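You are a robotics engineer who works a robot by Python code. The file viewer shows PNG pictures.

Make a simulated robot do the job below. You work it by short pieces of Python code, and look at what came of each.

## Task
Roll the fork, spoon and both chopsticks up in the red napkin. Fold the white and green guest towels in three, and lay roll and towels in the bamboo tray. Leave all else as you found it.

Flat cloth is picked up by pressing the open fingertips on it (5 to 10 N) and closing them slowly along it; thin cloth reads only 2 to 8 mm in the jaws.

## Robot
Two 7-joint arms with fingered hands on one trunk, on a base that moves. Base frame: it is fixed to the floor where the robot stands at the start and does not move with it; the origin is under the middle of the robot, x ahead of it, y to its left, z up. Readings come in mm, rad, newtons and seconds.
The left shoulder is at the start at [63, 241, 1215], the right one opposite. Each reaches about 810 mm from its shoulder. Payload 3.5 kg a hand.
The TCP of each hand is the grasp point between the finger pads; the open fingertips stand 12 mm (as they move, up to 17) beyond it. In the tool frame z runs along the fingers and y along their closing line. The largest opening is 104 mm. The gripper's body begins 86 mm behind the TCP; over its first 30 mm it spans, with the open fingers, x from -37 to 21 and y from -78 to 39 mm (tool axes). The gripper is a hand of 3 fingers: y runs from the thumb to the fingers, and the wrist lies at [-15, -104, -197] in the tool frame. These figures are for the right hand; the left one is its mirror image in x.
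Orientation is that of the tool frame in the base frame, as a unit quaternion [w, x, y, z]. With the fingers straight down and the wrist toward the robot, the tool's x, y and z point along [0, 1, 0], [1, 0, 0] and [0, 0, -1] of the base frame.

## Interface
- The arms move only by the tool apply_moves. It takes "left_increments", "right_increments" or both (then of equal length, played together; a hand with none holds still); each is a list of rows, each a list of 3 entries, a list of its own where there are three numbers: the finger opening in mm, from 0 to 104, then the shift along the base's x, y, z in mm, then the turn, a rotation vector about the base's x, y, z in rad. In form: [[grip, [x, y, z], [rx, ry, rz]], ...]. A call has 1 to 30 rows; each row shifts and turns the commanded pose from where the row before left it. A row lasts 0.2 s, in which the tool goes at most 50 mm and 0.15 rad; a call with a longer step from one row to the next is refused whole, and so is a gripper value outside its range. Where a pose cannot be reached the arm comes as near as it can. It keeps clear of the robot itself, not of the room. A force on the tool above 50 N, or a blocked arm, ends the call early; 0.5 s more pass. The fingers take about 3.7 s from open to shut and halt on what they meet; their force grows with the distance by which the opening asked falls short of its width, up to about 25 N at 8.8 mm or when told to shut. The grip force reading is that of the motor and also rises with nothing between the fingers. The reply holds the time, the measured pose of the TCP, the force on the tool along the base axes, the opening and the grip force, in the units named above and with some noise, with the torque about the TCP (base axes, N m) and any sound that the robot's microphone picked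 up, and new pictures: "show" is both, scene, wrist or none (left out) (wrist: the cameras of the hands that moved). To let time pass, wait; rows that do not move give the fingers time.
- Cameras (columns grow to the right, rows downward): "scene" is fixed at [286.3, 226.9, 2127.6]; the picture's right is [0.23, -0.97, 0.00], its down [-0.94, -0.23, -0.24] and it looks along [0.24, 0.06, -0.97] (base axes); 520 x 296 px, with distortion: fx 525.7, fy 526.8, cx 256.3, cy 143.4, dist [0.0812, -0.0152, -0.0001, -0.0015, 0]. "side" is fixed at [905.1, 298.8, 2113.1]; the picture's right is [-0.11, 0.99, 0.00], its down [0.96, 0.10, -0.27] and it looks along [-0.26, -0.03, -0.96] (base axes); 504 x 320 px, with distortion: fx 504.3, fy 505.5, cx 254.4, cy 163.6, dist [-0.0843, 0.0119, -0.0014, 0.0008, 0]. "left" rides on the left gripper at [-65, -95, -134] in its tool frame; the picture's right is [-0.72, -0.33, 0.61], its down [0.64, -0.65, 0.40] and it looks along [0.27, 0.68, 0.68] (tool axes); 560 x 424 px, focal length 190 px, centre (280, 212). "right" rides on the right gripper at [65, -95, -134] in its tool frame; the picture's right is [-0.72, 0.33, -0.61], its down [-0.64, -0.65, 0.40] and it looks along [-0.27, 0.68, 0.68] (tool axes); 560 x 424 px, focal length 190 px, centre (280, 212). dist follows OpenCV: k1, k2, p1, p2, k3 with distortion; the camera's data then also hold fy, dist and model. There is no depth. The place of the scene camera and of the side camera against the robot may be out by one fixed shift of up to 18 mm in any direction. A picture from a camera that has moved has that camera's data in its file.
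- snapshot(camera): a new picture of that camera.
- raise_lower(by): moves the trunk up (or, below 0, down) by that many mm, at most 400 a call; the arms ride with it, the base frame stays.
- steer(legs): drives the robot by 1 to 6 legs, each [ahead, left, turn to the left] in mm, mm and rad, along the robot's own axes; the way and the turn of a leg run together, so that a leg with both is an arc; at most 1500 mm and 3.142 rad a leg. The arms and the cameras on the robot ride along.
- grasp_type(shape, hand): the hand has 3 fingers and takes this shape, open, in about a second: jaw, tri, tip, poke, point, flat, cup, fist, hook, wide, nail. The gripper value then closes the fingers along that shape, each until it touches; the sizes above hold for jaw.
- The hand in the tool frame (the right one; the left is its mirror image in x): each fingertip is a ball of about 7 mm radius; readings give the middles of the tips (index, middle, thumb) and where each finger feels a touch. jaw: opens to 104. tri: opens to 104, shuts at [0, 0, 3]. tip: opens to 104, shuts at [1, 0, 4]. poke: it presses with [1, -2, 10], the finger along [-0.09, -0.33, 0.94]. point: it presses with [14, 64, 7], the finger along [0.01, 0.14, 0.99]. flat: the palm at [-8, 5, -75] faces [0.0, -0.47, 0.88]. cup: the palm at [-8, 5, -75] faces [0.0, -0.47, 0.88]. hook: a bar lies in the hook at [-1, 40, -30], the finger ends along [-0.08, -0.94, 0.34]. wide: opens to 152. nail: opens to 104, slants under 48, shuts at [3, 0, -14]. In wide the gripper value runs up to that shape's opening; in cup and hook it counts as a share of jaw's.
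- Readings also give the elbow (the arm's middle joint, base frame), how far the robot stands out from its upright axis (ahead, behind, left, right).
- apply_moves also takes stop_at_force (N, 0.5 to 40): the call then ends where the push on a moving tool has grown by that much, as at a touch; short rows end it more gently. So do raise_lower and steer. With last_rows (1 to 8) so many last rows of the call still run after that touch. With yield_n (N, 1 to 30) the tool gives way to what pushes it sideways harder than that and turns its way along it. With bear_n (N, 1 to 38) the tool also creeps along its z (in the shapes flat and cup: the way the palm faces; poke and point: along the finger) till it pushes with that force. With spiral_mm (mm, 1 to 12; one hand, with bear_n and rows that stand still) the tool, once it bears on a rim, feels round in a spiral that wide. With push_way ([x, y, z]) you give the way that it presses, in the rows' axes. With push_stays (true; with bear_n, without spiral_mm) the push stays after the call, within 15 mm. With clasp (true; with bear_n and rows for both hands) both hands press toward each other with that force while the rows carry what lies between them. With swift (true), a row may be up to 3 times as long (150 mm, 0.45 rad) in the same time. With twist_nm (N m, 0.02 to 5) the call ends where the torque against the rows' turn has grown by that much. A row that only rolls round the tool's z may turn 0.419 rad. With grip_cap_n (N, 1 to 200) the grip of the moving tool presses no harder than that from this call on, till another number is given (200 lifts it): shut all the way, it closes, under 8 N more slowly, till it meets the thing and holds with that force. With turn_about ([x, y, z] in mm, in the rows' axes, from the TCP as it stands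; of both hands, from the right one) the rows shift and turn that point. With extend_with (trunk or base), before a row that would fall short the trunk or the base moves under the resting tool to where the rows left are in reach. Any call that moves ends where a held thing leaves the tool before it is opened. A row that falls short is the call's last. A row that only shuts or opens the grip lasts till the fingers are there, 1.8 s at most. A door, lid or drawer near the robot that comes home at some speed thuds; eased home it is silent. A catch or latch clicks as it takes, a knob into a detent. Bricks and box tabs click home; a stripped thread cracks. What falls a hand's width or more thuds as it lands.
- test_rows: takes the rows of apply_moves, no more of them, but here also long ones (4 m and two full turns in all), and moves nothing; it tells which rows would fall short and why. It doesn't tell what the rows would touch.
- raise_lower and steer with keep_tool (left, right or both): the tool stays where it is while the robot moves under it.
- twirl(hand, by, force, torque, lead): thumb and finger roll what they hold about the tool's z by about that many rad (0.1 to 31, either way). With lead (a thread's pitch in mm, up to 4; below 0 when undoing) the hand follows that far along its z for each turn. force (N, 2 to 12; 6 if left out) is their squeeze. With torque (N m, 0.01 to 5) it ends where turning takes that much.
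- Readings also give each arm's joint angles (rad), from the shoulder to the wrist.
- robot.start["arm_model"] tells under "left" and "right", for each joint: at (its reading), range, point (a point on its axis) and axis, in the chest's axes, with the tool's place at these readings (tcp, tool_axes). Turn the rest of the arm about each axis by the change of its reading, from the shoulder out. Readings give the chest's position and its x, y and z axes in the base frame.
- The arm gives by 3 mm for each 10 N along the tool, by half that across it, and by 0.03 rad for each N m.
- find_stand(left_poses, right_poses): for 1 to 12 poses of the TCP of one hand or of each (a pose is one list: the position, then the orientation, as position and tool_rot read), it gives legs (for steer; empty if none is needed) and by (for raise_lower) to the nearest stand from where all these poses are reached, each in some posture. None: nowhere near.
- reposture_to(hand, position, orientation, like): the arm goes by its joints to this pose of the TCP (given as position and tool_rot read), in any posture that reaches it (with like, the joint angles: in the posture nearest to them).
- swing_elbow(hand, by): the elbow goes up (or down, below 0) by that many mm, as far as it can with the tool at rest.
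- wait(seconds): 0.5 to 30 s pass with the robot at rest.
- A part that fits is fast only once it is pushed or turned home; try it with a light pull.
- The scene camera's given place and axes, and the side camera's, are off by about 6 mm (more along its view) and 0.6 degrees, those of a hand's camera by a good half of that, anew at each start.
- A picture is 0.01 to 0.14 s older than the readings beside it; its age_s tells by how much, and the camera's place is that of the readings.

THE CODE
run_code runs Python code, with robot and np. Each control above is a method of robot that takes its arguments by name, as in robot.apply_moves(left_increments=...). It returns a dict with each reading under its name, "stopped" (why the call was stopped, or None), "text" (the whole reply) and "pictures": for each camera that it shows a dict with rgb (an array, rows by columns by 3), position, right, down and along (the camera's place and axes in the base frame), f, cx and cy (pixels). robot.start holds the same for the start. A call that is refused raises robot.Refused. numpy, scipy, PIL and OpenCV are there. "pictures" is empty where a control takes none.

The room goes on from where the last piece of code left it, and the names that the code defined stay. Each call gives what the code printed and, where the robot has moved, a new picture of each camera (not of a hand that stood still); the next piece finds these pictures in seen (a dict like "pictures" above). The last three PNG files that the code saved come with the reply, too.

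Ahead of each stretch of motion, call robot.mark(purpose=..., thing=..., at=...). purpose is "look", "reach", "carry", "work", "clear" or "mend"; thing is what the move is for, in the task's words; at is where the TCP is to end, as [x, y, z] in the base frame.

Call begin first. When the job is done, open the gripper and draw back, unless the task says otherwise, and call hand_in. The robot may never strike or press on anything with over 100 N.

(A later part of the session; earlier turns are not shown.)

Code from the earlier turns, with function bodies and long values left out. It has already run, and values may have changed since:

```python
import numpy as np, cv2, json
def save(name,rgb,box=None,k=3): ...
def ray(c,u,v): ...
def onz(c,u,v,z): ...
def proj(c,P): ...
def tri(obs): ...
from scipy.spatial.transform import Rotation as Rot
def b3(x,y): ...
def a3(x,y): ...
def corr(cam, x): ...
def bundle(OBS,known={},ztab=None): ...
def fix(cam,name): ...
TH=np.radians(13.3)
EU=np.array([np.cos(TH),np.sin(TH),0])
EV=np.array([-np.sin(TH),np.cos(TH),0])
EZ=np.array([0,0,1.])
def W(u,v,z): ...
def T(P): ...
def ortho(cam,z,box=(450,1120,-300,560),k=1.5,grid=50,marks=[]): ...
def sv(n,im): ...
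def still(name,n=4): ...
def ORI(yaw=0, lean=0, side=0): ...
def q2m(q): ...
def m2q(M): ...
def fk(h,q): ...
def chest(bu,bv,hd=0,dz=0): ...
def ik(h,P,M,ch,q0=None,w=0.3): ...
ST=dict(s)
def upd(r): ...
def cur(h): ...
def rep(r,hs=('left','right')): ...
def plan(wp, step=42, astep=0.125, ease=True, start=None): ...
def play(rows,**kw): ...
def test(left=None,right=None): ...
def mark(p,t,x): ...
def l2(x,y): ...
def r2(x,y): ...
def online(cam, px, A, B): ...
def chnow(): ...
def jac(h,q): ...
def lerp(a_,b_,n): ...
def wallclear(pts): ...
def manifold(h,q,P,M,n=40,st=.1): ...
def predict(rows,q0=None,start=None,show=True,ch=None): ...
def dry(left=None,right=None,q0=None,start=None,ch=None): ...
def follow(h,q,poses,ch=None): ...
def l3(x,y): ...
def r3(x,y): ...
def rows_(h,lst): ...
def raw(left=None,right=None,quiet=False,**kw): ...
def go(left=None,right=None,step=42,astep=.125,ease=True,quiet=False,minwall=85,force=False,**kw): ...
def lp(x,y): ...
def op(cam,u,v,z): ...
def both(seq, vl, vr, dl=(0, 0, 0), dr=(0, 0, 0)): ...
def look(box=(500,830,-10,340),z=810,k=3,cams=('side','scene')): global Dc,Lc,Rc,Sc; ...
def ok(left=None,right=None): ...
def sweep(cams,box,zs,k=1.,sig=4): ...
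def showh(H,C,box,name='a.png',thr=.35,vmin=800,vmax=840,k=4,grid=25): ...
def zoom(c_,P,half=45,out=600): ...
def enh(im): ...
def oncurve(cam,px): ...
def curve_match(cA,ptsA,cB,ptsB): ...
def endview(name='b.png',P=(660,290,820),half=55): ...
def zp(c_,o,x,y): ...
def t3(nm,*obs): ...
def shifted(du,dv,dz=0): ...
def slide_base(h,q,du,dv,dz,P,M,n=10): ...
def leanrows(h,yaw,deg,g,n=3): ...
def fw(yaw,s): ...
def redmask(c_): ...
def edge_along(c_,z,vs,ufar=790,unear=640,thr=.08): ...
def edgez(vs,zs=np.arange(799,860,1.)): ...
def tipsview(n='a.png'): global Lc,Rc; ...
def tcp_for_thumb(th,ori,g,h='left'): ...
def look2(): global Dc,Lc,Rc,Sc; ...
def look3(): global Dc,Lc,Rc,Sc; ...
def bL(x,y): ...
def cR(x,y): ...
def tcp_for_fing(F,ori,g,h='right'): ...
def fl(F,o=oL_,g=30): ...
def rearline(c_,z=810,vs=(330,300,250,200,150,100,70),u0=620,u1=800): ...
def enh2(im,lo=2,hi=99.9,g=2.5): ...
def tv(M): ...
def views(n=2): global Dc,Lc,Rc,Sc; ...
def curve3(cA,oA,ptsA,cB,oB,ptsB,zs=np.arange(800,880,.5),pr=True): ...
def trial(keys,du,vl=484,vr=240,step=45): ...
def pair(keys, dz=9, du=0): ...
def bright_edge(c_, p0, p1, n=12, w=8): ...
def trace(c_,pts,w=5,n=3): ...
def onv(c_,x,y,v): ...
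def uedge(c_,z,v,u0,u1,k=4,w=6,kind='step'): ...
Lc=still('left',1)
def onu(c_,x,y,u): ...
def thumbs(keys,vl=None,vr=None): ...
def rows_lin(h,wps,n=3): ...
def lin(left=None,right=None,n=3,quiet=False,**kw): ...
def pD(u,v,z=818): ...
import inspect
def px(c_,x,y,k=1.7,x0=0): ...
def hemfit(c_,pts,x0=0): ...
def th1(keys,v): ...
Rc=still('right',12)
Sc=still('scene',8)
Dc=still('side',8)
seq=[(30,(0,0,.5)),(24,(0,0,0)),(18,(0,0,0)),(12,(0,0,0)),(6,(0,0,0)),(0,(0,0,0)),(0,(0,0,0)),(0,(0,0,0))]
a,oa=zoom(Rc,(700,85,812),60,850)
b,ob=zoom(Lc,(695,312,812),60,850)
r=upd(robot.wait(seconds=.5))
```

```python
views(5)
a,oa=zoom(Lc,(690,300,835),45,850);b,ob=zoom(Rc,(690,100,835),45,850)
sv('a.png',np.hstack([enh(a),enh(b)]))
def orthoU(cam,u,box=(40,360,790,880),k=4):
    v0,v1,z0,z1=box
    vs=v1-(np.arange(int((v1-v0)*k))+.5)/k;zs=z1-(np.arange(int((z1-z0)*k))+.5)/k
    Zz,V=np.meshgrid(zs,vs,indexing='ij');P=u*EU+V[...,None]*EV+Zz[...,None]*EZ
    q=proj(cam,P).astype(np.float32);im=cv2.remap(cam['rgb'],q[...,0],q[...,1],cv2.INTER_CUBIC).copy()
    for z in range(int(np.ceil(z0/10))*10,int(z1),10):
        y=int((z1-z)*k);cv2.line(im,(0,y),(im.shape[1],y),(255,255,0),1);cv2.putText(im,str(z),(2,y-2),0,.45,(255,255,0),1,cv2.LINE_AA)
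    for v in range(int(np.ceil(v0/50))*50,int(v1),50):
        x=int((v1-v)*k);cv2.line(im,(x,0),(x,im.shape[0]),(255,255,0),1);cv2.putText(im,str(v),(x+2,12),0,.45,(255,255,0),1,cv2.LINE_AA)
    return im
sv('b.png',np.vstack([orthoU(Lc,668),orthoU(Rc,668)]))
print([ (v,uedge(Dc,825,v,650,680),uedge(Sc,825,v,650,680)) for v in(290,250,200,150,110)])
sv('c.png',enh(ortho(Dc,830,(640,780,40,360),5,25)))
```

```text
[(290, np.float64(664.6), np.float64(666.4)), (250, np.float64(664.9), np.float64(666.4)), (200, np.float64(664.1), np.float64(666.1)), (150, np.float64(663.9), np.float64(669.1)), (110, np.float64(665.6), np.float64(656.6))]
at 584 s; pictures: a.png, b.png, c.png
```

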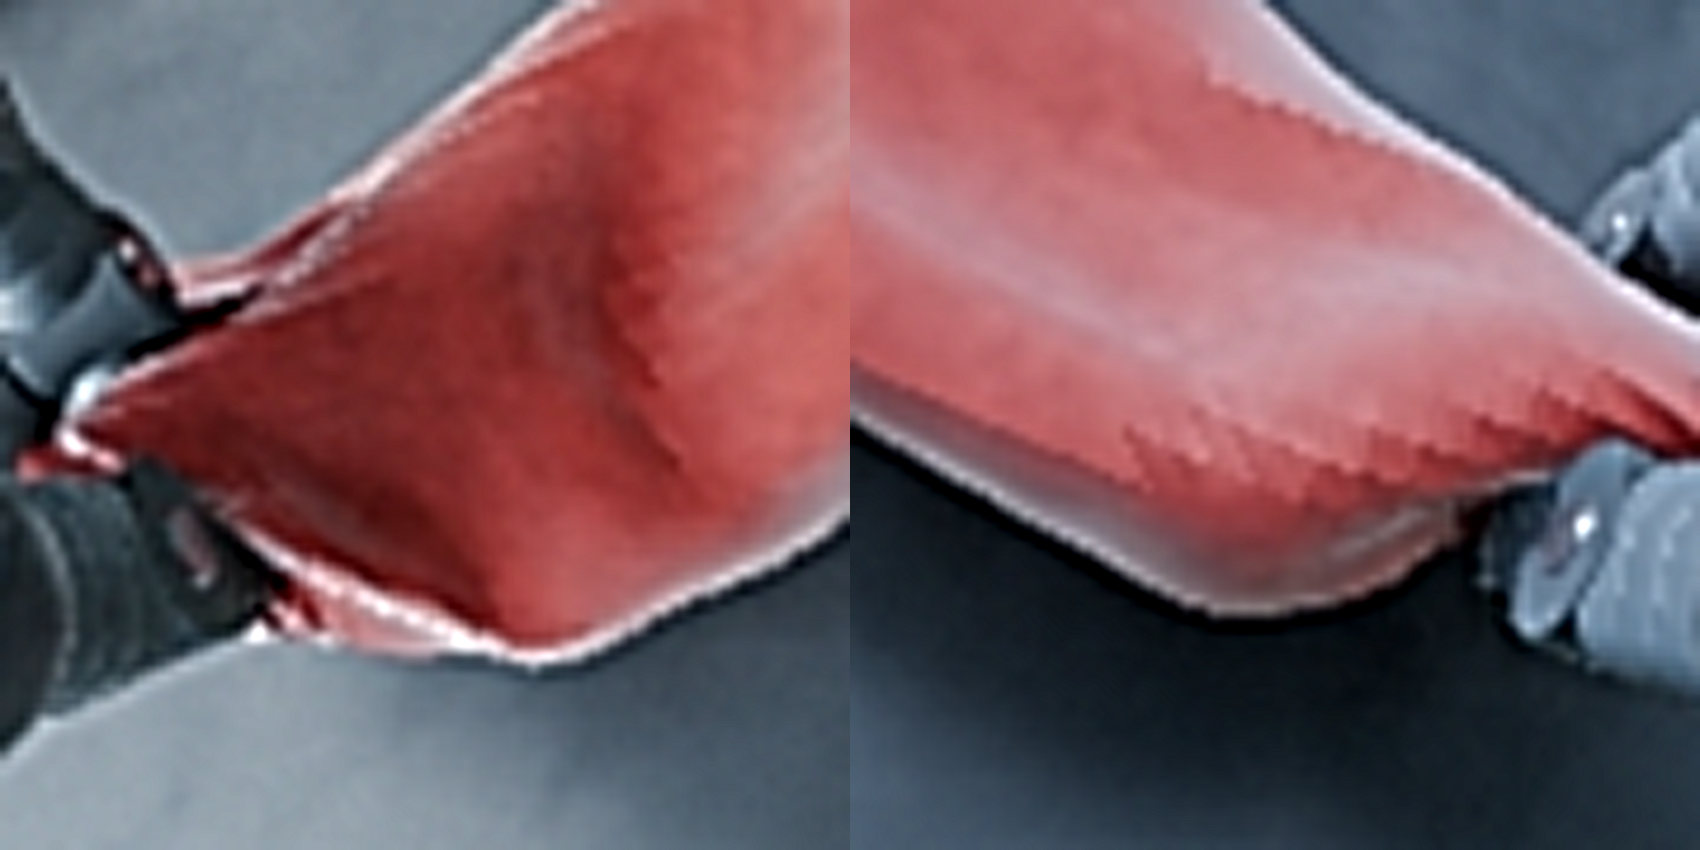

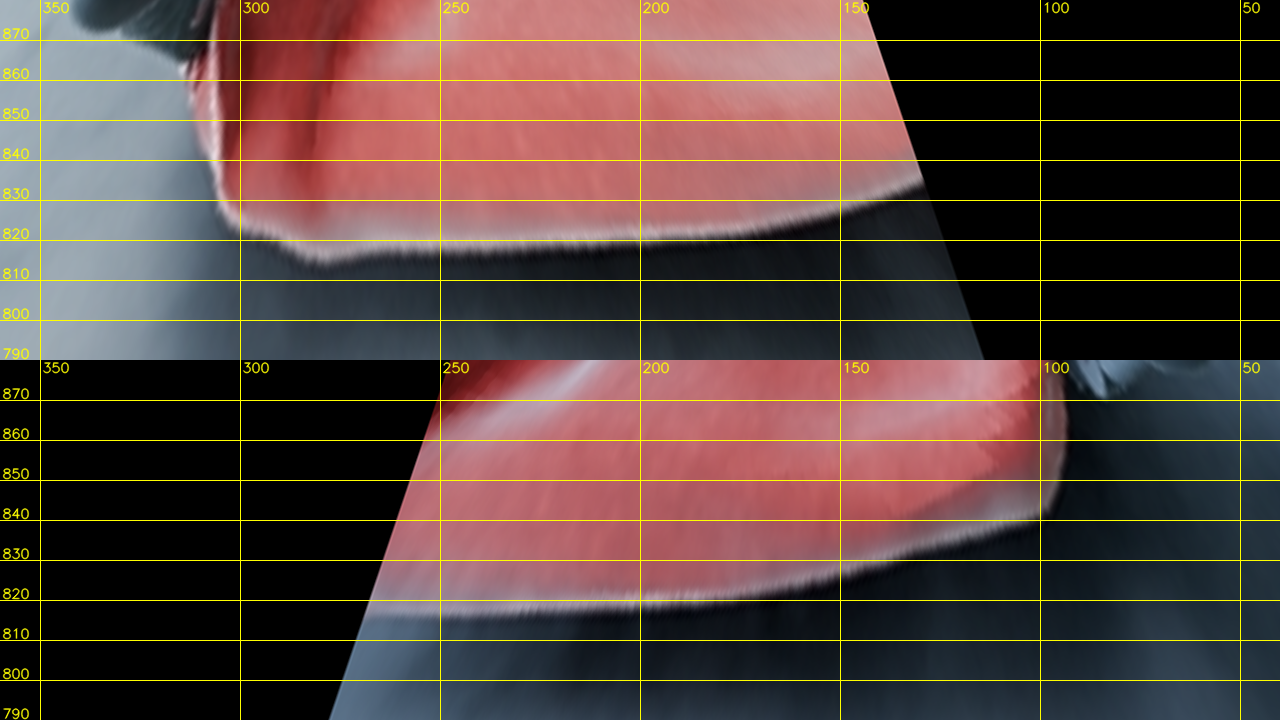

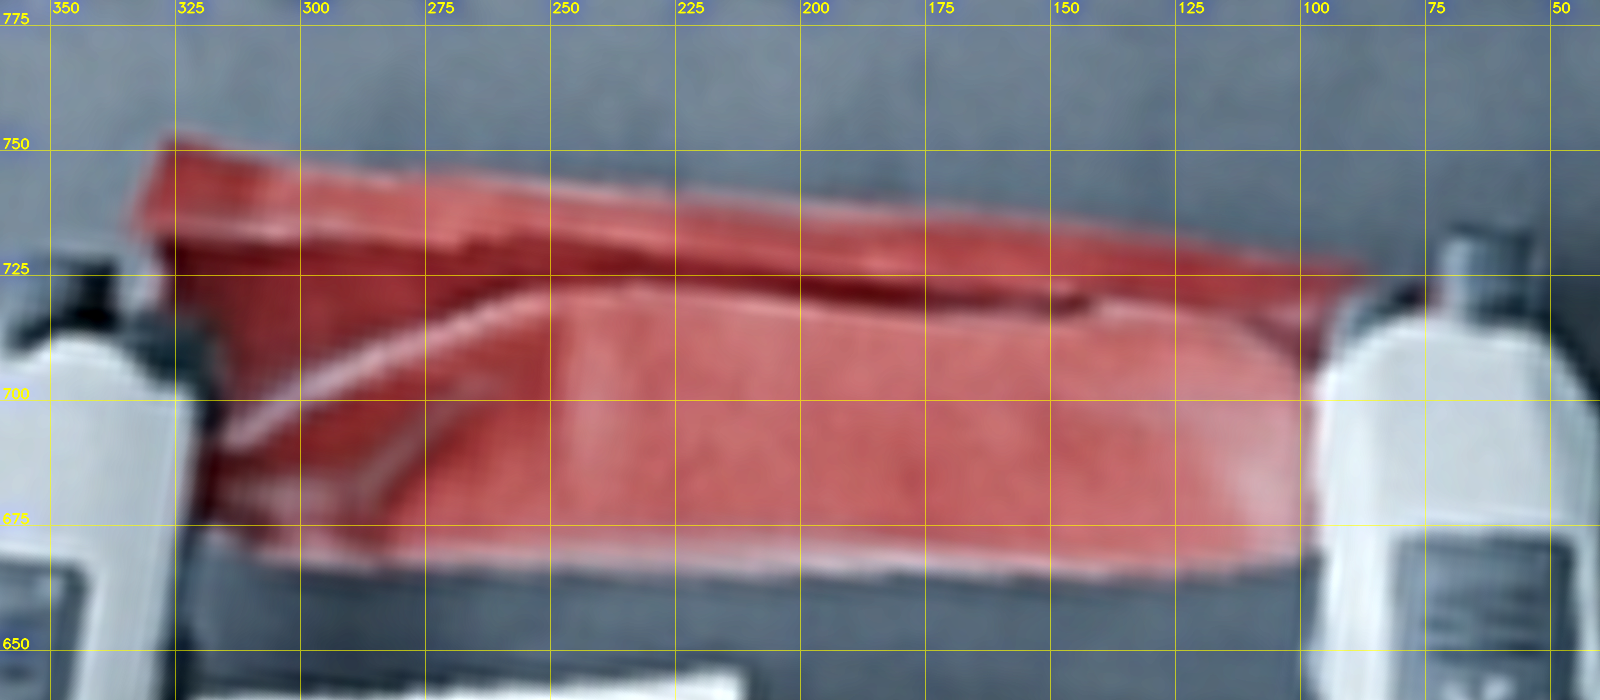

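```python
for p in[(260,630),(320,648),(430,655),(540,660),(290,585),(25,465),(70,435)]:
    o=zp(Lc,oa,*p);print(p,[T(onz(*o,z)).round(0).tolist() for z in(803,815,825,835,850,865)])
Lc=still('left',10);Rc=still('right',10)
a,oa2=zoom(Lc,(690,322,835),22,850);b,ob2=zoom(Rc,(700,300,830),50,850)
sv('a.png',np.hstack([enh(a),enh(b)]))
Dc=still('side',10);Sc=still('scene',10)
sv('b.png',np.hstack([enh(ortho(Dc,815,(640,780,260,400),6,10)),enh(ortho(Sc,815,(640,780,260,400),6,10))]))
```

```text
(260, 630) [[702.0, 339.0, 803.0], [695.0, 334.0, 815.0], [690.0, 330.0, 825.0], [684.0, 326.0, 835.0], [675.0, 319.0, 850.0], [667.0, 313.0, 865.0]]
(320, 648) [[696.0, 333.0, 803.0], [689.0, 328.0, 815.0], [684.0, 325.0, 825.0], [679.0, 321.0, 835.0], [671.0, 315.0, 850.0], [663.0, 309.0, 865.0]]
(430, 655) [[687.0, 322.0, 803.0], [681.0, 318.0, 815.0], [676.0, 315.0, 825.0], [671.0, 311.0, 835.0], [664.0, 306.0, 850.0], [657.0, 302.0, 865.0]]
(540, 660) [[679.0, 311.0, 803.0], [674.0, 308.0, 815.0], [669.0, 305.0, 825.0], [665.0, 303.0, 835.0], [658.0, 299.0, 850.0], [652.0, 295.0, 865.0]]
(290, 585) [[705.0, 333.0, 803.0], [698.0, 328.0, 815.0], [692.0, 324.0, 825.0], [686.0, 321.0, 835.0], [677.0, 315.0, 850.0], [668.0, 309.0, 865.0]]
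(25, 465) [[745.0, 360.0, 803.0], [735.0, 354.0, 815.0], [727.0, 348.0, 825.0], [719.0, 343.0, 835.0], [707.0, 335.0, 850.0], [695.0, 327.0, 865.0]]
(70, 435) [[744.0, 352.0, 803.0], [734.0, 346.0, 815.0], [726.0, 341.0, 825.0], [718.0, 336.0, 835.0], [706.0, 329.0, 850.0], [694.0, 322.0, 865.0]]
at 584 s; pictures: a.png, b.png
```

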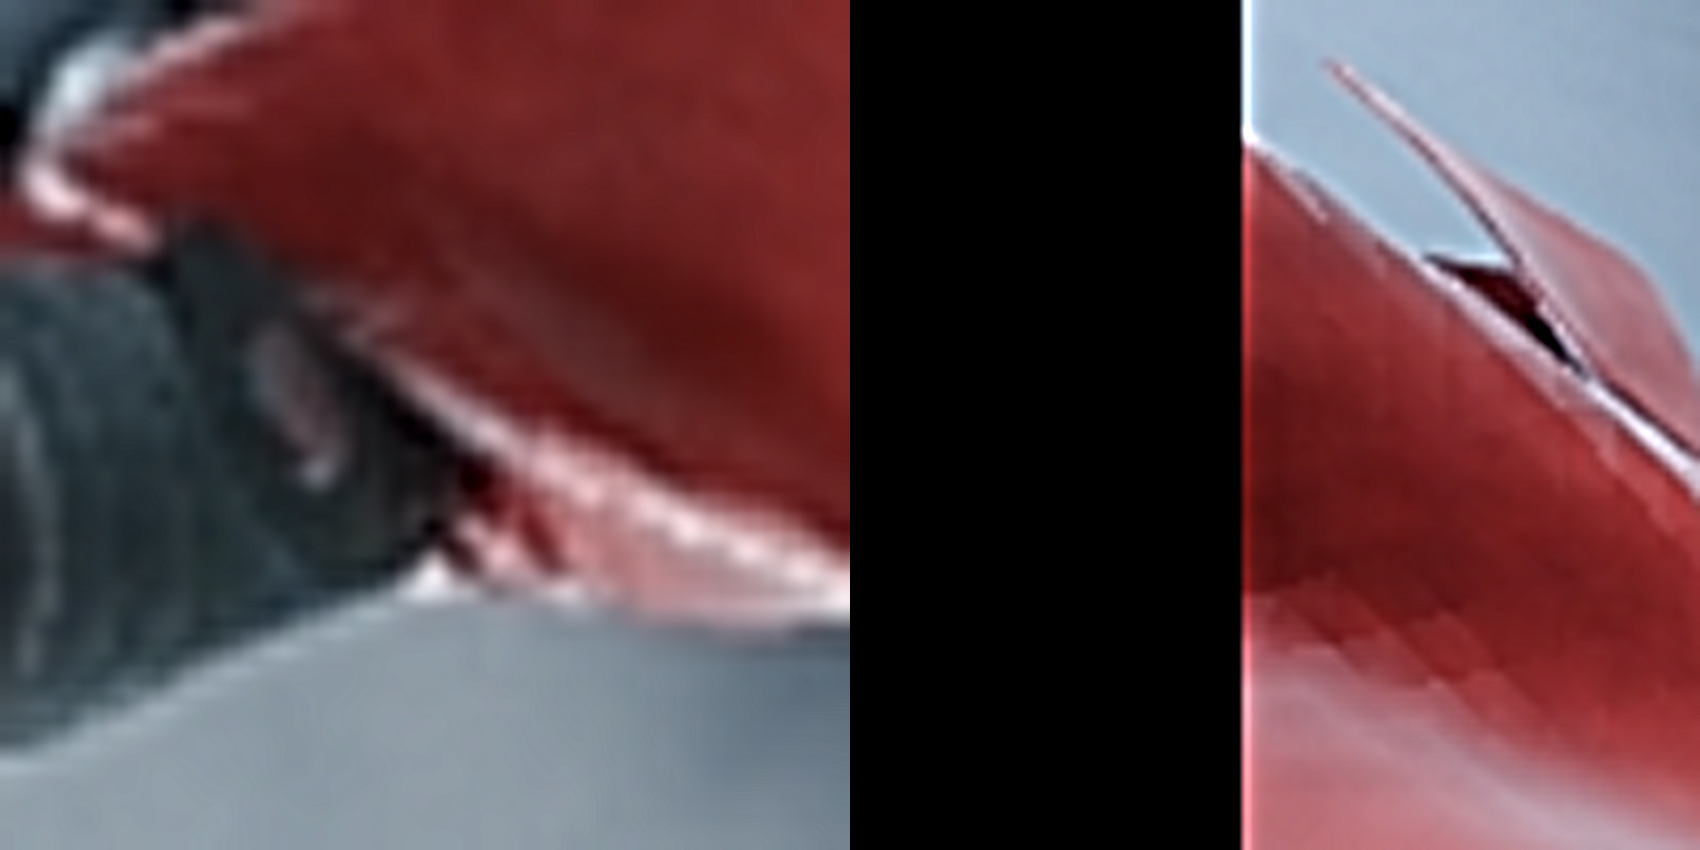

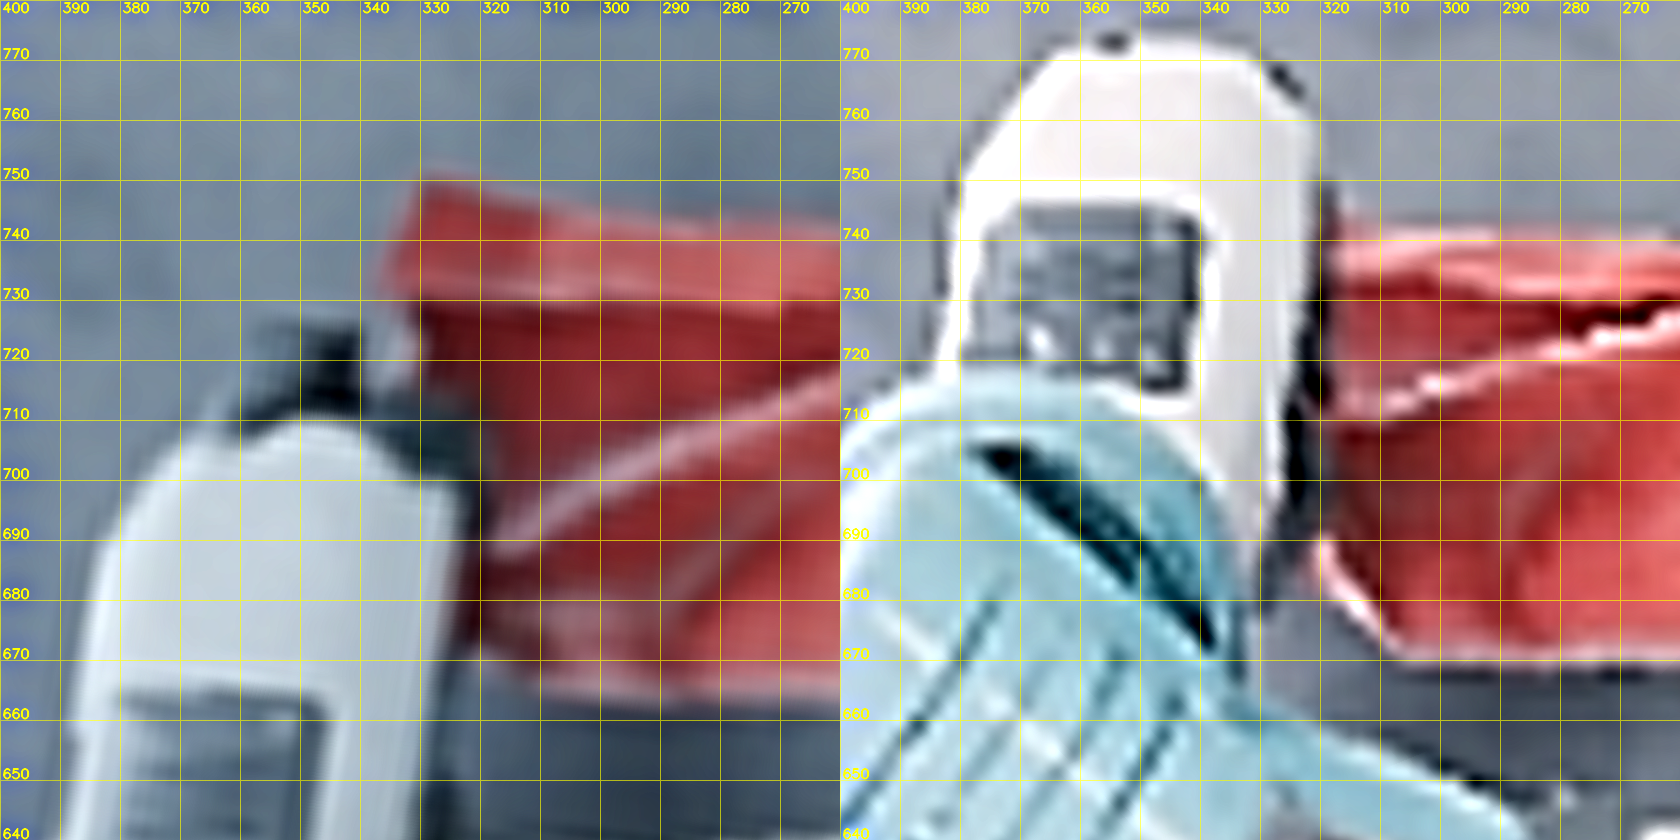

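```python
Lc0,Rc0=Lc,Rc
mark('carry','red napkin roll',(693,324,864))
r=go(left=[((693,324,864),(0,0,0),0)],right=[((696.5,74,857),(0,0,0),0)],step=5,grip_cap_n=16)
views(6)
def zpx(c_,x0,y0,h,out=850): return cv2.resize(c_['rgb'][y0:y0+h,x0:x0+h],(out,out),interpolation=cv2.INTER_CUBIC)
sv('a.png',np.hstack([enh(zpx(Lc0,265,185,110)),enh(zpx(Lc,265,185,110))]))
sv('b.png',np.hstack([enh(ortho(Dc,830,(620,820,20,380),2.5,25)),enh(ortho(Sc,830,(620,820,20,380),2.5,25))]))
sv('c.png',np.vstack([orthoU(Lc,668),orthoU(Rc,668)]))
```

```text
pred left wall 577 err 0.0 minelbz 1119 minwrz 1049 lim j1 0.80 elb [ 345.  462. 1123.] q [ 0.95  0.42 -1.09  1.08  0.53 -0.88  0.73]
  pred right wall 179 err 0.0 minelbz 1131 minwrz 1048 lim j1 0.42 elb [ 376. -100. 1133.] q [ 1.04  0.03 -1.24  0.78  0.41 -0.9   0.96]
t 585.5 stopped None
  left [692.8 324.2 863.7] ypr [-0.1  0.2  0.3] F [0.2 0.3 0. ] gap 1.7 gf 15.7 elb [ 344.  461. 1123.] tips [[-4.9, 8.0, 4.3], [11.0, 4.1, 1.7], [1.2, -5.1, 2.0]]
  right [696.6  73.4 857.1] ypr [ 0.  -0.1 -0.3] F [-0.5  0.4 -0.9] gap 0.4 gf 15.0 elb [ 376. -100. 1133.] tips [[6.5, 7.8, 3.8], [-11.3, 2.9, 2.1], [-1.1, -3.7, 1.8]]
  | left joints allow a turn about the tool's z of: [0.873, -1.047]
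  | right joints allow a turn about the tool's z of: [0.524, -0.524]
  | stops so far: 1
at 586 s; pictures: scene, right, left, side, a.png, b.png, c.png
```

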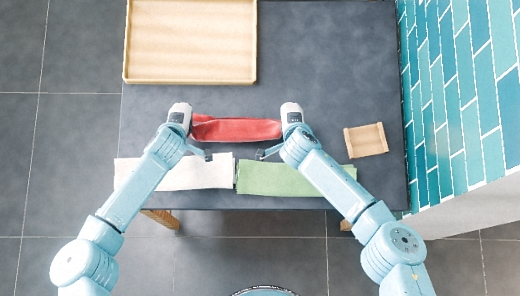

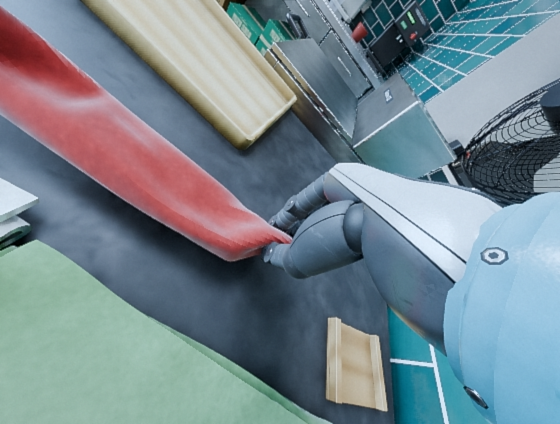

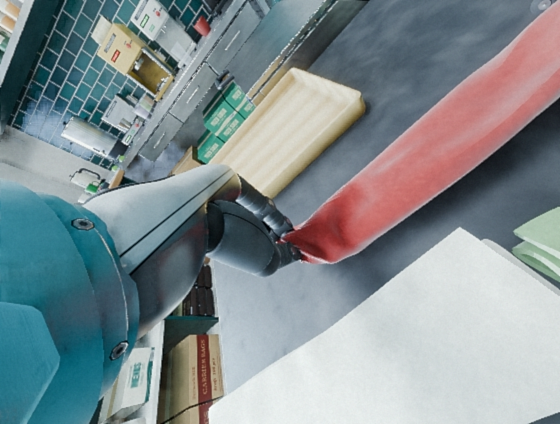

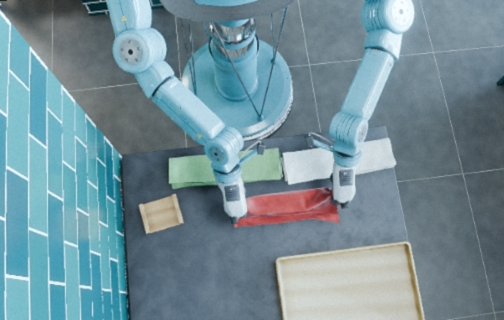

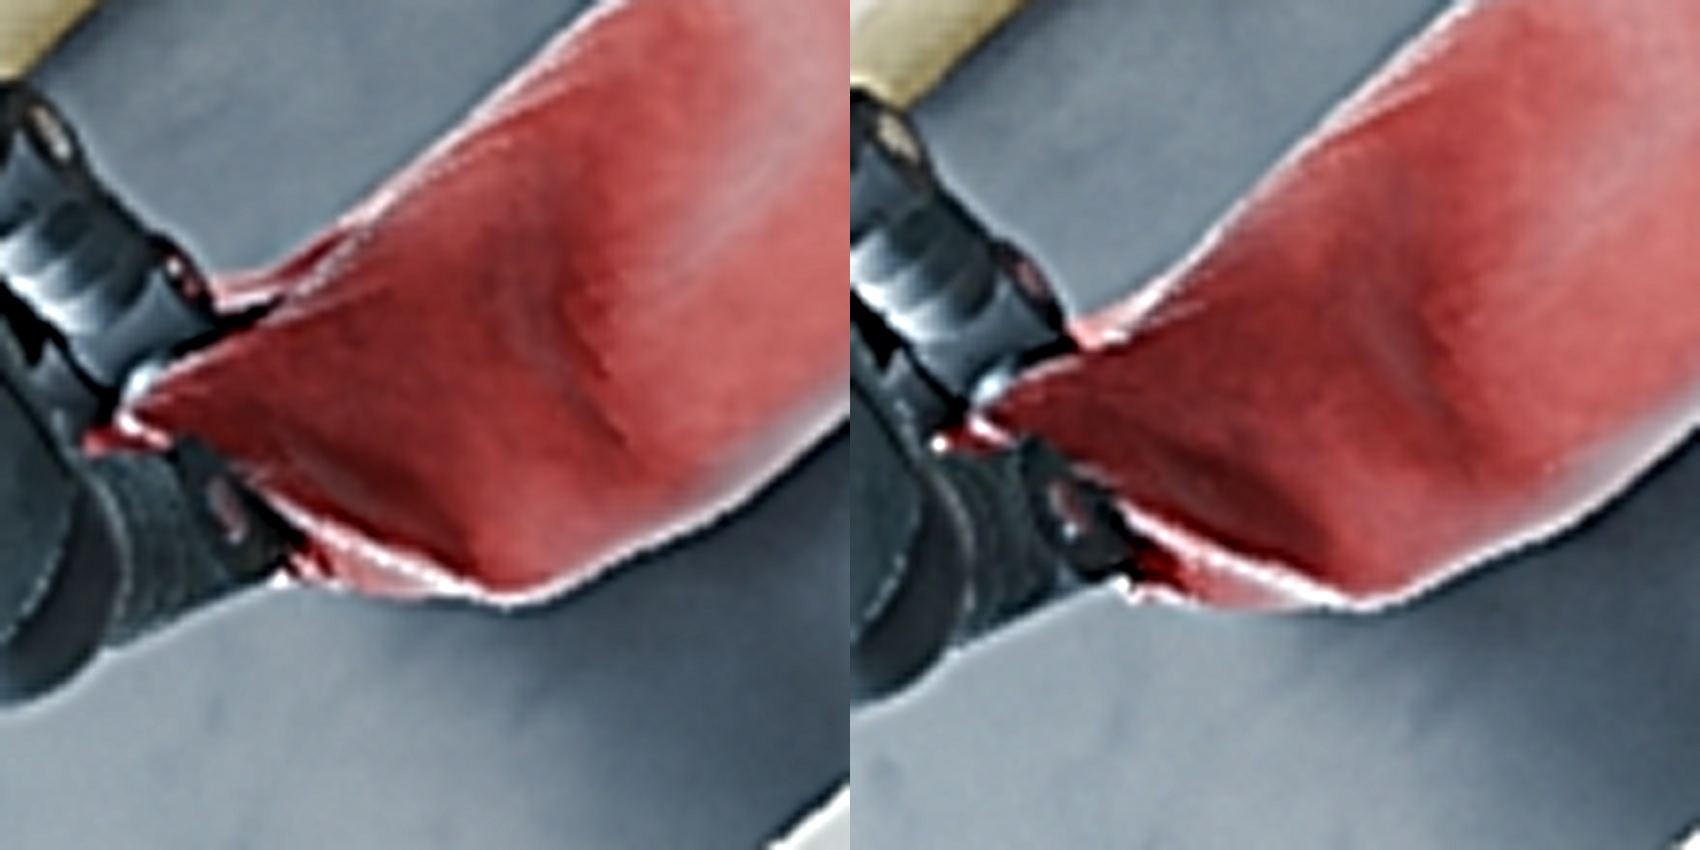

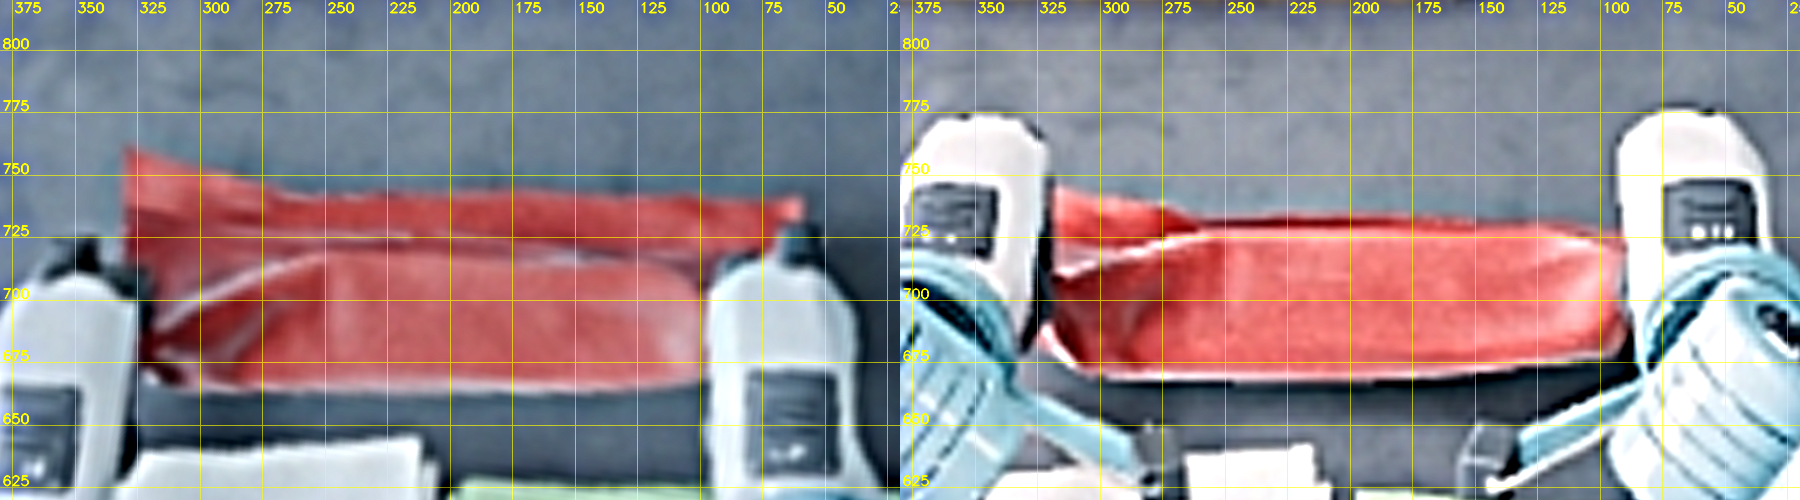

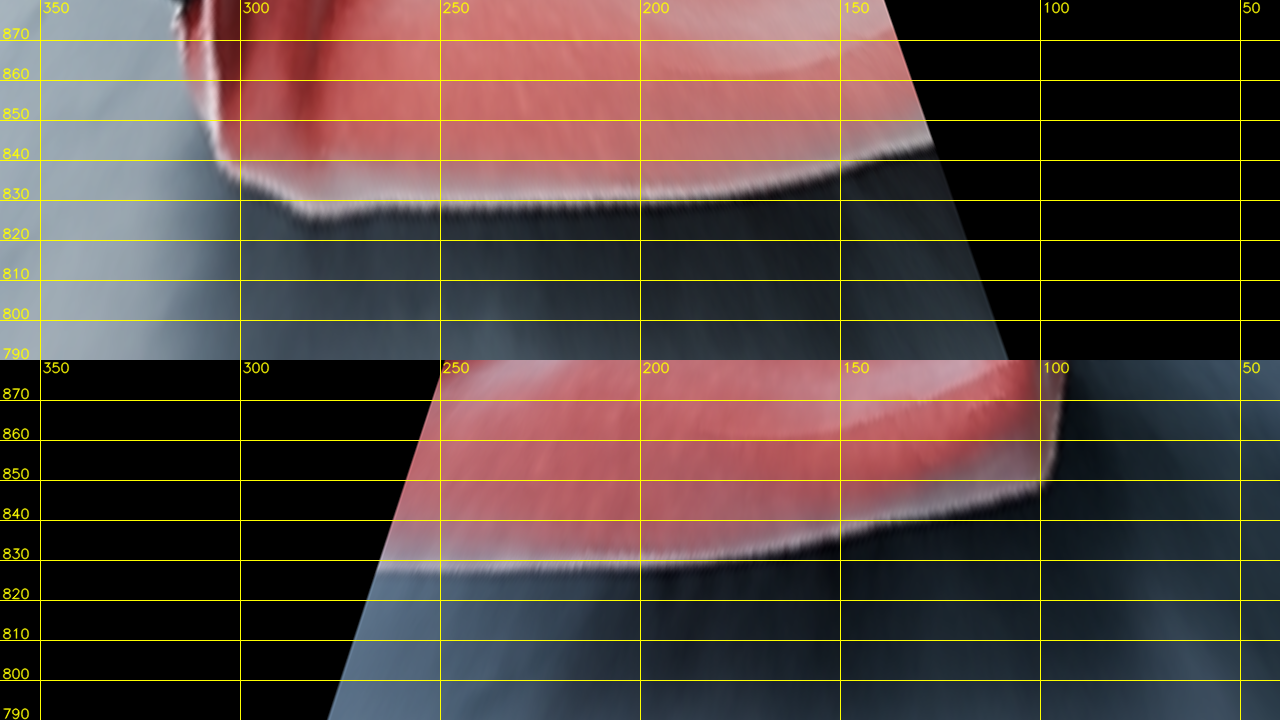

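```python
import types
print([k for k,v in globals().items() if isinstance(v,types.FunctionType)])
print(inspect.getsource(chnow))
print({k:robot.start[k] for k in robot.start if k.startswith(('trunk','robot','stands','chest'))})
def pose(x,o): return list(np.round(W(*x),1))+list(np.roll(Rot.from_matrix(ORI(*o)).as_quat(),1))
for u,l in[(1030,0),(1030,-10),(1030,-20),(1030,-30)]:
    r_=robot.find_stand(left_poses=[pose((u,455,822),(0,l,0)),pose((u,455,880),(0,l,0))],right_poses=[pose((u,205,822),(0,l,0)),pose((u,205,880),(0,l,0))])
    print(u,l,r_['text'])
```

```text
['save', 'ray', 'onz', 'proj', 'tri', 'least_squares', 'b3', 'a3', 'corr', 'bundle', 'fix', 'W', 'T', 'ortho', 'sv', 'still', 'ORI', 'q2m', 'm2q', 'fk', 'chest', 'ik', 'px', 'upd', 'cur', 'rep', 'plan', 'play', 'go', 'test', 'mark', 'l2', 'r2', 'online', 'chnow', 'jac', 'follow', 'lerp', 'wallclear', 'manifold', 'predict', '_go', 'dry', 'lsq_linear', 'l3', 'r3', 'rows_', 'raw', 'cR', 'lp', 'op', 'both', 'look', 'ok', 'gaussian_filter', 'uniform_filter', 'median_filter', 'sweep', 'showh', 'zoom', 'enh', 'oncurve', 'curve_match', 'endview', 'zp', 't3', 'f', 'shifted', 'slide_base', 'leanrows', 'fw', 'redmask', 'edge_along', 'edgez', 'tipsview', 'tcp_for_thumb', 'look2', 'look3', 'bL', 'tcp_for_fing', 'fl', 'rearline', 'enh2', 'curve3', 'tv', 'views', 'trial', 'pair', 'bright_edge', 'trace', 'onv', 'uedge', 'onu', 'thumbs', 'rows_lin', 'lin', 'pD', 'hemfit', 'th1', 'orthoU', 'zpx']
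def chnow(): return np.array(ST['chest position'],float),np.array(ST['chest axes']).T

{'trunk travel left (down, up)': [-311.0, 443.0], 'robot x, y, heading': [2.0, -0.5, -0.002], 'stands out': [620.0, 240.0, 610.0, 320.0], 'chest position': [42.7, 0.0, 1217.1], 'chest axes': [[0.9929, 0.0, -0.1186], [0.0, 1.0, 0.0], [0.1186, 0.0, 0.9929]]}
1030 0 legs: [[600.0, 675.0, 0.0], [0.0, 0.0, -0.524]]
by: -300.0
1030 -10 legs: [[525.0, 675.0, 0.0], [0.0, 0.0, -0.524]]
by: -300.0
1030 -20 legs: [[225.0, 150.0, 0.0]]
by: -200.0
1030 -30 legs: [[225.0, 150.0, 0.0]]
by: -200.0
at 586 s; pictures: scene, side
```

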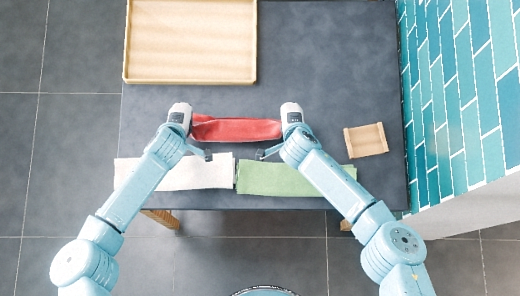

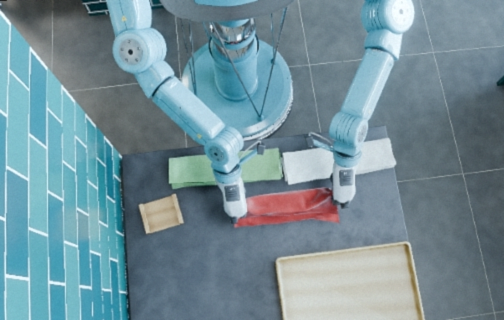

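```python
im=cv2.resize(Sc['rgb'][190:270,110:220],None,fx=8,fy=8,interpolation=cv2.INTER_CUBIC)
im2=cv2.resize(Dc['rgb'][0:170,140:340],None,fx=4.4,fy=4.4,interpolation=cv2.INTER_CUBIC)[:640]
sv('a.png',np.hstack([im,im2]))
for p in[(170,227),(178,227),(178,220)]: print(p,T(onz(Sc,*p,0)).round())
def chest_at(bu,bv,h,head=0.57):
    a=TH+np.radians(head);pit=np.radians(6.8-.0375*h)
    R_=(Rot.from_euler('z',a)*Rot.from_euler('y',pit)).as_matrix()
    return W(bu,bv,0)+np.array([np.cos(a),np.sin(a),0])*(41-.21*h)+np.array([0,0,1217+h]),R_
print(chest_at(74,123,80),chnow())
def reach(bu,bv,h,Lp,Rp):
    ch=chest_at(bu,bv,h);out=[]
    for hd,(x,o) in(('left',Lp),('right',Rp)):
        o_=follow(hd,ST[hd+'_joint angles'],[(W(*x),ORI(*o))]*12,ch)[-1];out.append((round(o_[1],1),o_[0].round(2).tolist(),o_[2][3].round().tolist()))
    return out
for bu,h,l in[(285,-60,-15),(285,-120,-15),(285,-120,-10),(285,-120,-20),(285,-160,-10),(270,-120,-20),(285,-200,-5),(285,0,-25)]:
    print(bu,h,l,reach(bu,330,h,((1028,455,824),(0,l,0)),((1028,205,824),(0,l,0)))[0])
```

```text
(170, 227) [533. 497.   0.]
(178, 227) [533. 465.   0.]
(178, 220) [560. 467.   0.]
(array([  67.21,  142.53, 1297.  ]), array([[ 0.97, -0.24,  0.06],
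       [ 0.24,  0.97,  0.02],
       [-0.07,  0.  ,  1.  ]])) (array([  68. ,  140.4, 1296.2]), array([[ 0.97, -0.24,  0.06],
       [ 0.24,  0.97,  0.02],
       [-0.07,  0.  ,  1.  ]]))
285 -60 -15 (np.float64(0.0), [1.23, 0.15, -1.07, 0.82, 0.32, -0.78, 0.83], [628.0, 595.0, 1022.0])
285 -120 -15 (np.float64(0.0), [1.29, 0.23, -1.0, 1.07, 0.34, -1.0, 0.8], [640.0, 620.0, 969.0])
285 -120 -10 (np.float64(0.0), [1.31, 0.17, -0.92, 0.97, 0.4, -1.04, 0.67], [646.0, 604.0, 976.0])
285 -120 -20 (np.float64(0.0), [1.26, 0.28, -1.06, 1.15, 0.25, -0.95, 0.92], [635.0, 633.0, 962.0])
285 -160 -10 (np.float64(0.0), [1.43, 0.25, -1.04, 1.08, 0.52, -1.13, 0.75], [661.0, 624.0, 961.0])
270 -120 -20 (np.float64(0.0), [1.27, 0.22, -0.99, 1.04, 0.24, -0.9, 0.84], [624.0, 616.0, 963.0])
285 -200 -5 (np.float64(0.0), [1.58, 0.24, -1.07, 1.04, 0.68, -1.24, 0.7], [678.0, 622.0, 955.0])
285 0 -25 (np.float64(0.3), [1.13, 0.04, -1.19, 0.5, -0.11, -0.43, 1.29], [606.0, 559.0, 1063.0])
at 586 s; pictures: a.png
```

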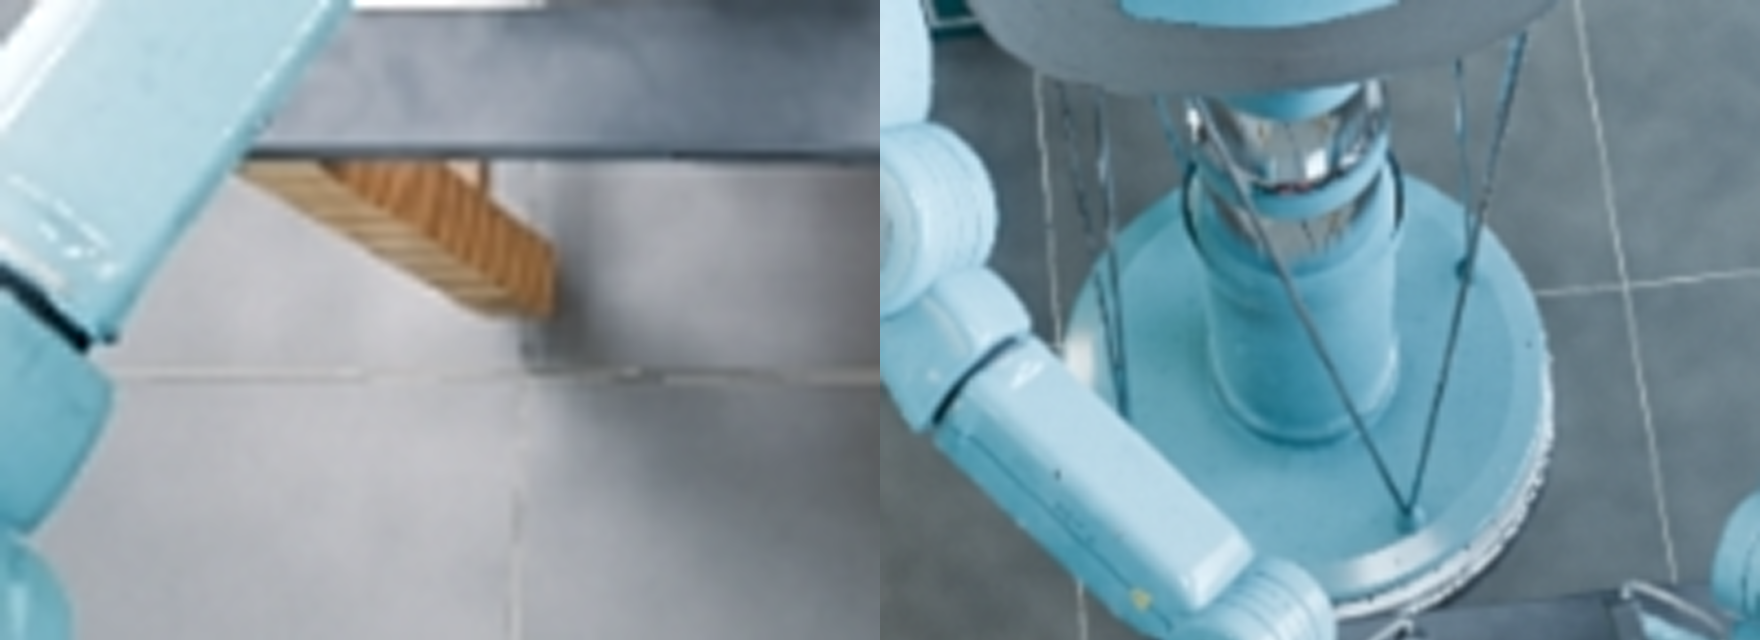

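```python
k=6;x0=140
im=cv2.resize(Dc['rgb'][0:160,x0:320],None,fx=k,fy=k,interpolation=cv2.INTER_CUBIC);sv('a.png',enh(im))
print(T(Dc['position']))
print([k_ for k_ in robot.start['pictures']])
sv('b.png',np.hstack([cv2.resize(robot.start['pictures'][n]['rgb'],(840,560),interpolation=cv2.INTER_CUBIC) for n in('side','scene')]))
```

```text
[ 943.93   83.13 2119.94]
['scene', 'right', 'left', 'side']
at 586 s; pictures: a.png, b.png
```

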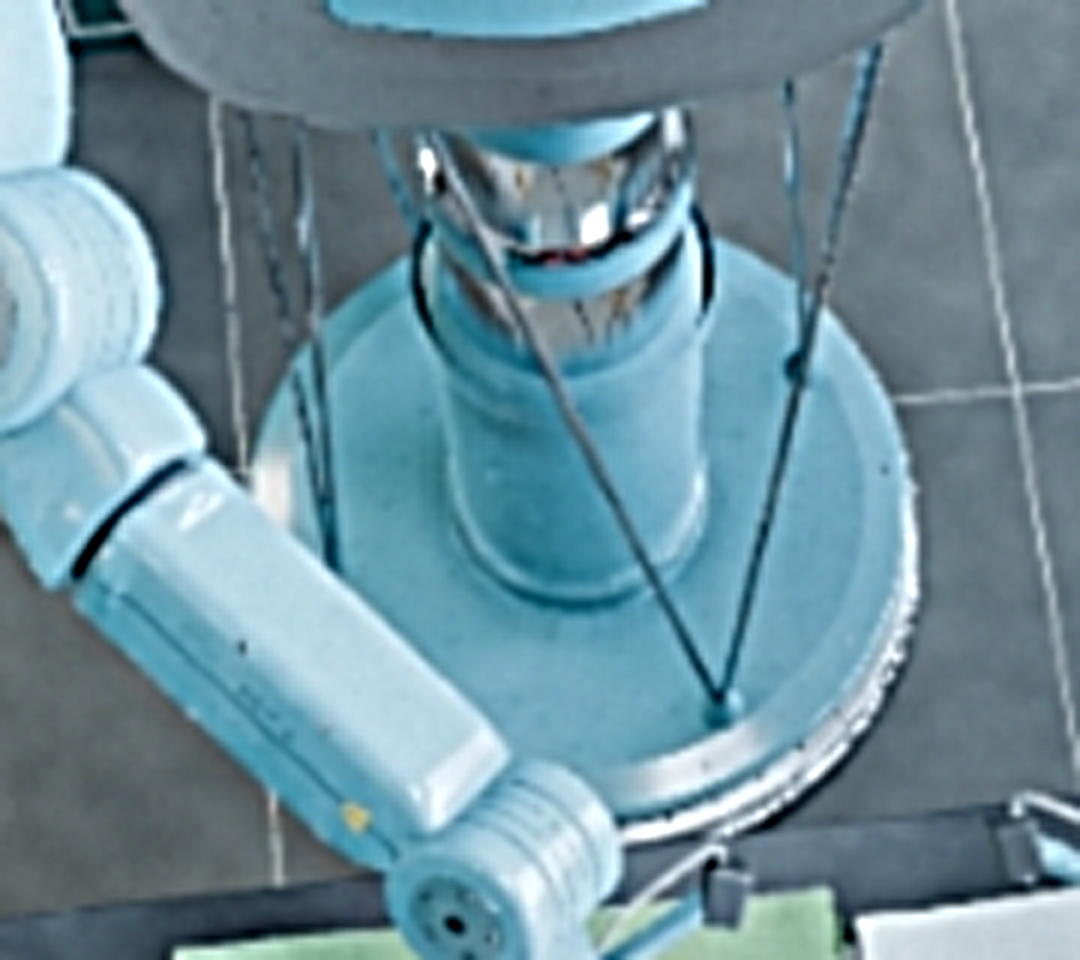

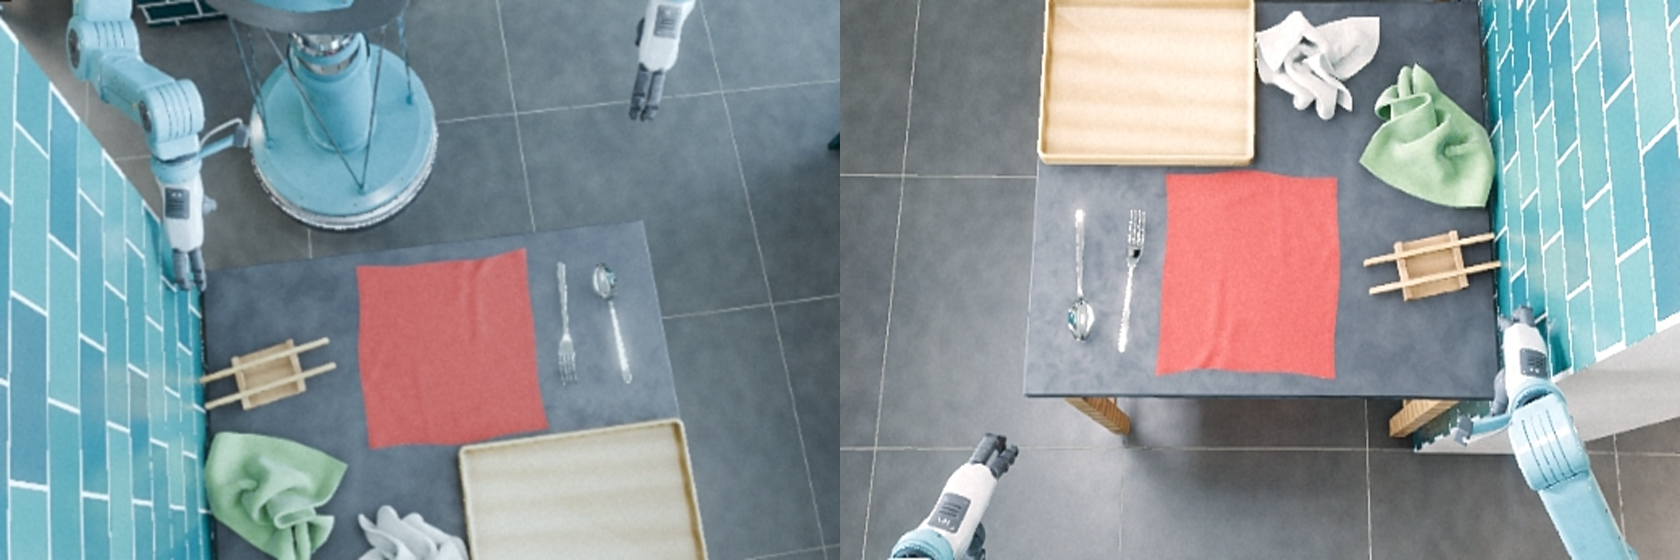

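```python
for bu,bv,h,l in[(280,295,-60,-15),(280,295,-90,-15),(280,295,-90,-10),(280,295,-120,-10)]:
    print(bu,bv,h,l,reach(bu,bv,h,((1028,455,824),(0,l,0)),((1028,205,824),(0,l,0))))
mark('carry','red napkin roll',(1028,455,830))
r=go(left=[((693,324,922),(0,0,0),0)],right=[((696.5,74,915),(0,0,0),0)],step=10)
views(3)
sv('a.png',np.hstack([cv2.resize(Lc['rgb'],None,fx=1.7,fy=1.7,interpolation=cv2.INTER_CUBIC),cv2.resize(Rc['rgb'],None,fx=1.7,fy=1.7,interpolation=cv2.INTER_CUBIC)]))
sv('b.png',np.hstack([enh(ortho(Dc,880,(620,820,20,380),2.5,25)),enh(ortho(Sc,880,(620,820,20,380),2.5,25))]))
```

```text
280 295 -60 -15 [(np.float64(0.3), [1.2, 0.2, -0.97, 0.83, 0.34, -0.76, 0.72], [618.0, 576.0, 1017.0]), (np.float64(0.2), [1.26, 0.08, -1.09, 0.73, 0.29, -0.78, 0.88], [631.0, 60.0, 1028.0])]
280 295 -90 -15 [(np.float64(0.0), [1.23, 0.25, -0.97, 0.97, 0.36, -0.87, 0.72], [624.0, 592.0, 991.0]), (np.float64(0.1), [1.29, 0.14, -1.08, 0.89, 0.31, -0.9, 0.87], [639.0, 42.0, 1001.0])]
280 295 -90 -10 [(np.float64(0.0), [1.29, 0.21, -0.97, 0.86, 0.47, -0.9, 0.63], [633.0, 579.0, 1006.0]), (np.float64(0.0), [1.33, 0.08, -1.04, 0.77, 0.41, -0.92, 0.76], [645.0, 58.0, 1014.0])]
280 295 -120 -10 [(np.float64(0.0), [1.31, 0.24, -0.92, 0.97, 0.46, -1.01, 0.62], [639.0, 589.0, 978.0]), (np.float64(0.0), [1.37, 0.13, -1.03, 0.9, 0.43, -1.02, 0.76], [653.0, 43.0, 989.0])]
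  pred left wall 577 err 0.1 minelbz 1124 minwrz 1066 lim j1 0.82 elb [ 348.  481. 1141.] q [ 1.    0.48 -1.06  1.25  0.58 -1.04  0.74]
  pred right wall 154 err 0.1 minelbz 1133 minwrz 1059 lim j1 0.45 elb [ 385. -126. 1147.] q [ 1.09  0.12 -1.21  1.    0.45 -1.09  0.96]
t 587.4 stopped None
  left [692.6 324.2 922. ] ypr [-0.1  0.1 -0.2] F [-0.1  0.6  0.3] gap 1.7 gf 16.0 elb [ 347.  481. 1139.] tips [[-4.9, 8.0, 4.3], [11.0, 4.1, 1.7], [1.2, -5.1, 2.0]]
  right [695.7  74.1 915. ] ypr [-0.1  0.   0. ] F [-0.7  0.3 -1. ] gap 0.4 gf 16.4 elb [ 383. -126. 1145.] tips [[6.5, 7.8, 3.8], [-11.3, 2.9, 2.1], [-1.1, -3.7, 1.8]]
  | left joints allow a turn about the tool's z of: [1.047, -1.222]
  | right joints allow a turn about the tool's z of: [0.698, -1.047]
  | stops so far: 1
at 588 s; pictures: scene, right, left, side, a.png, b.png
```

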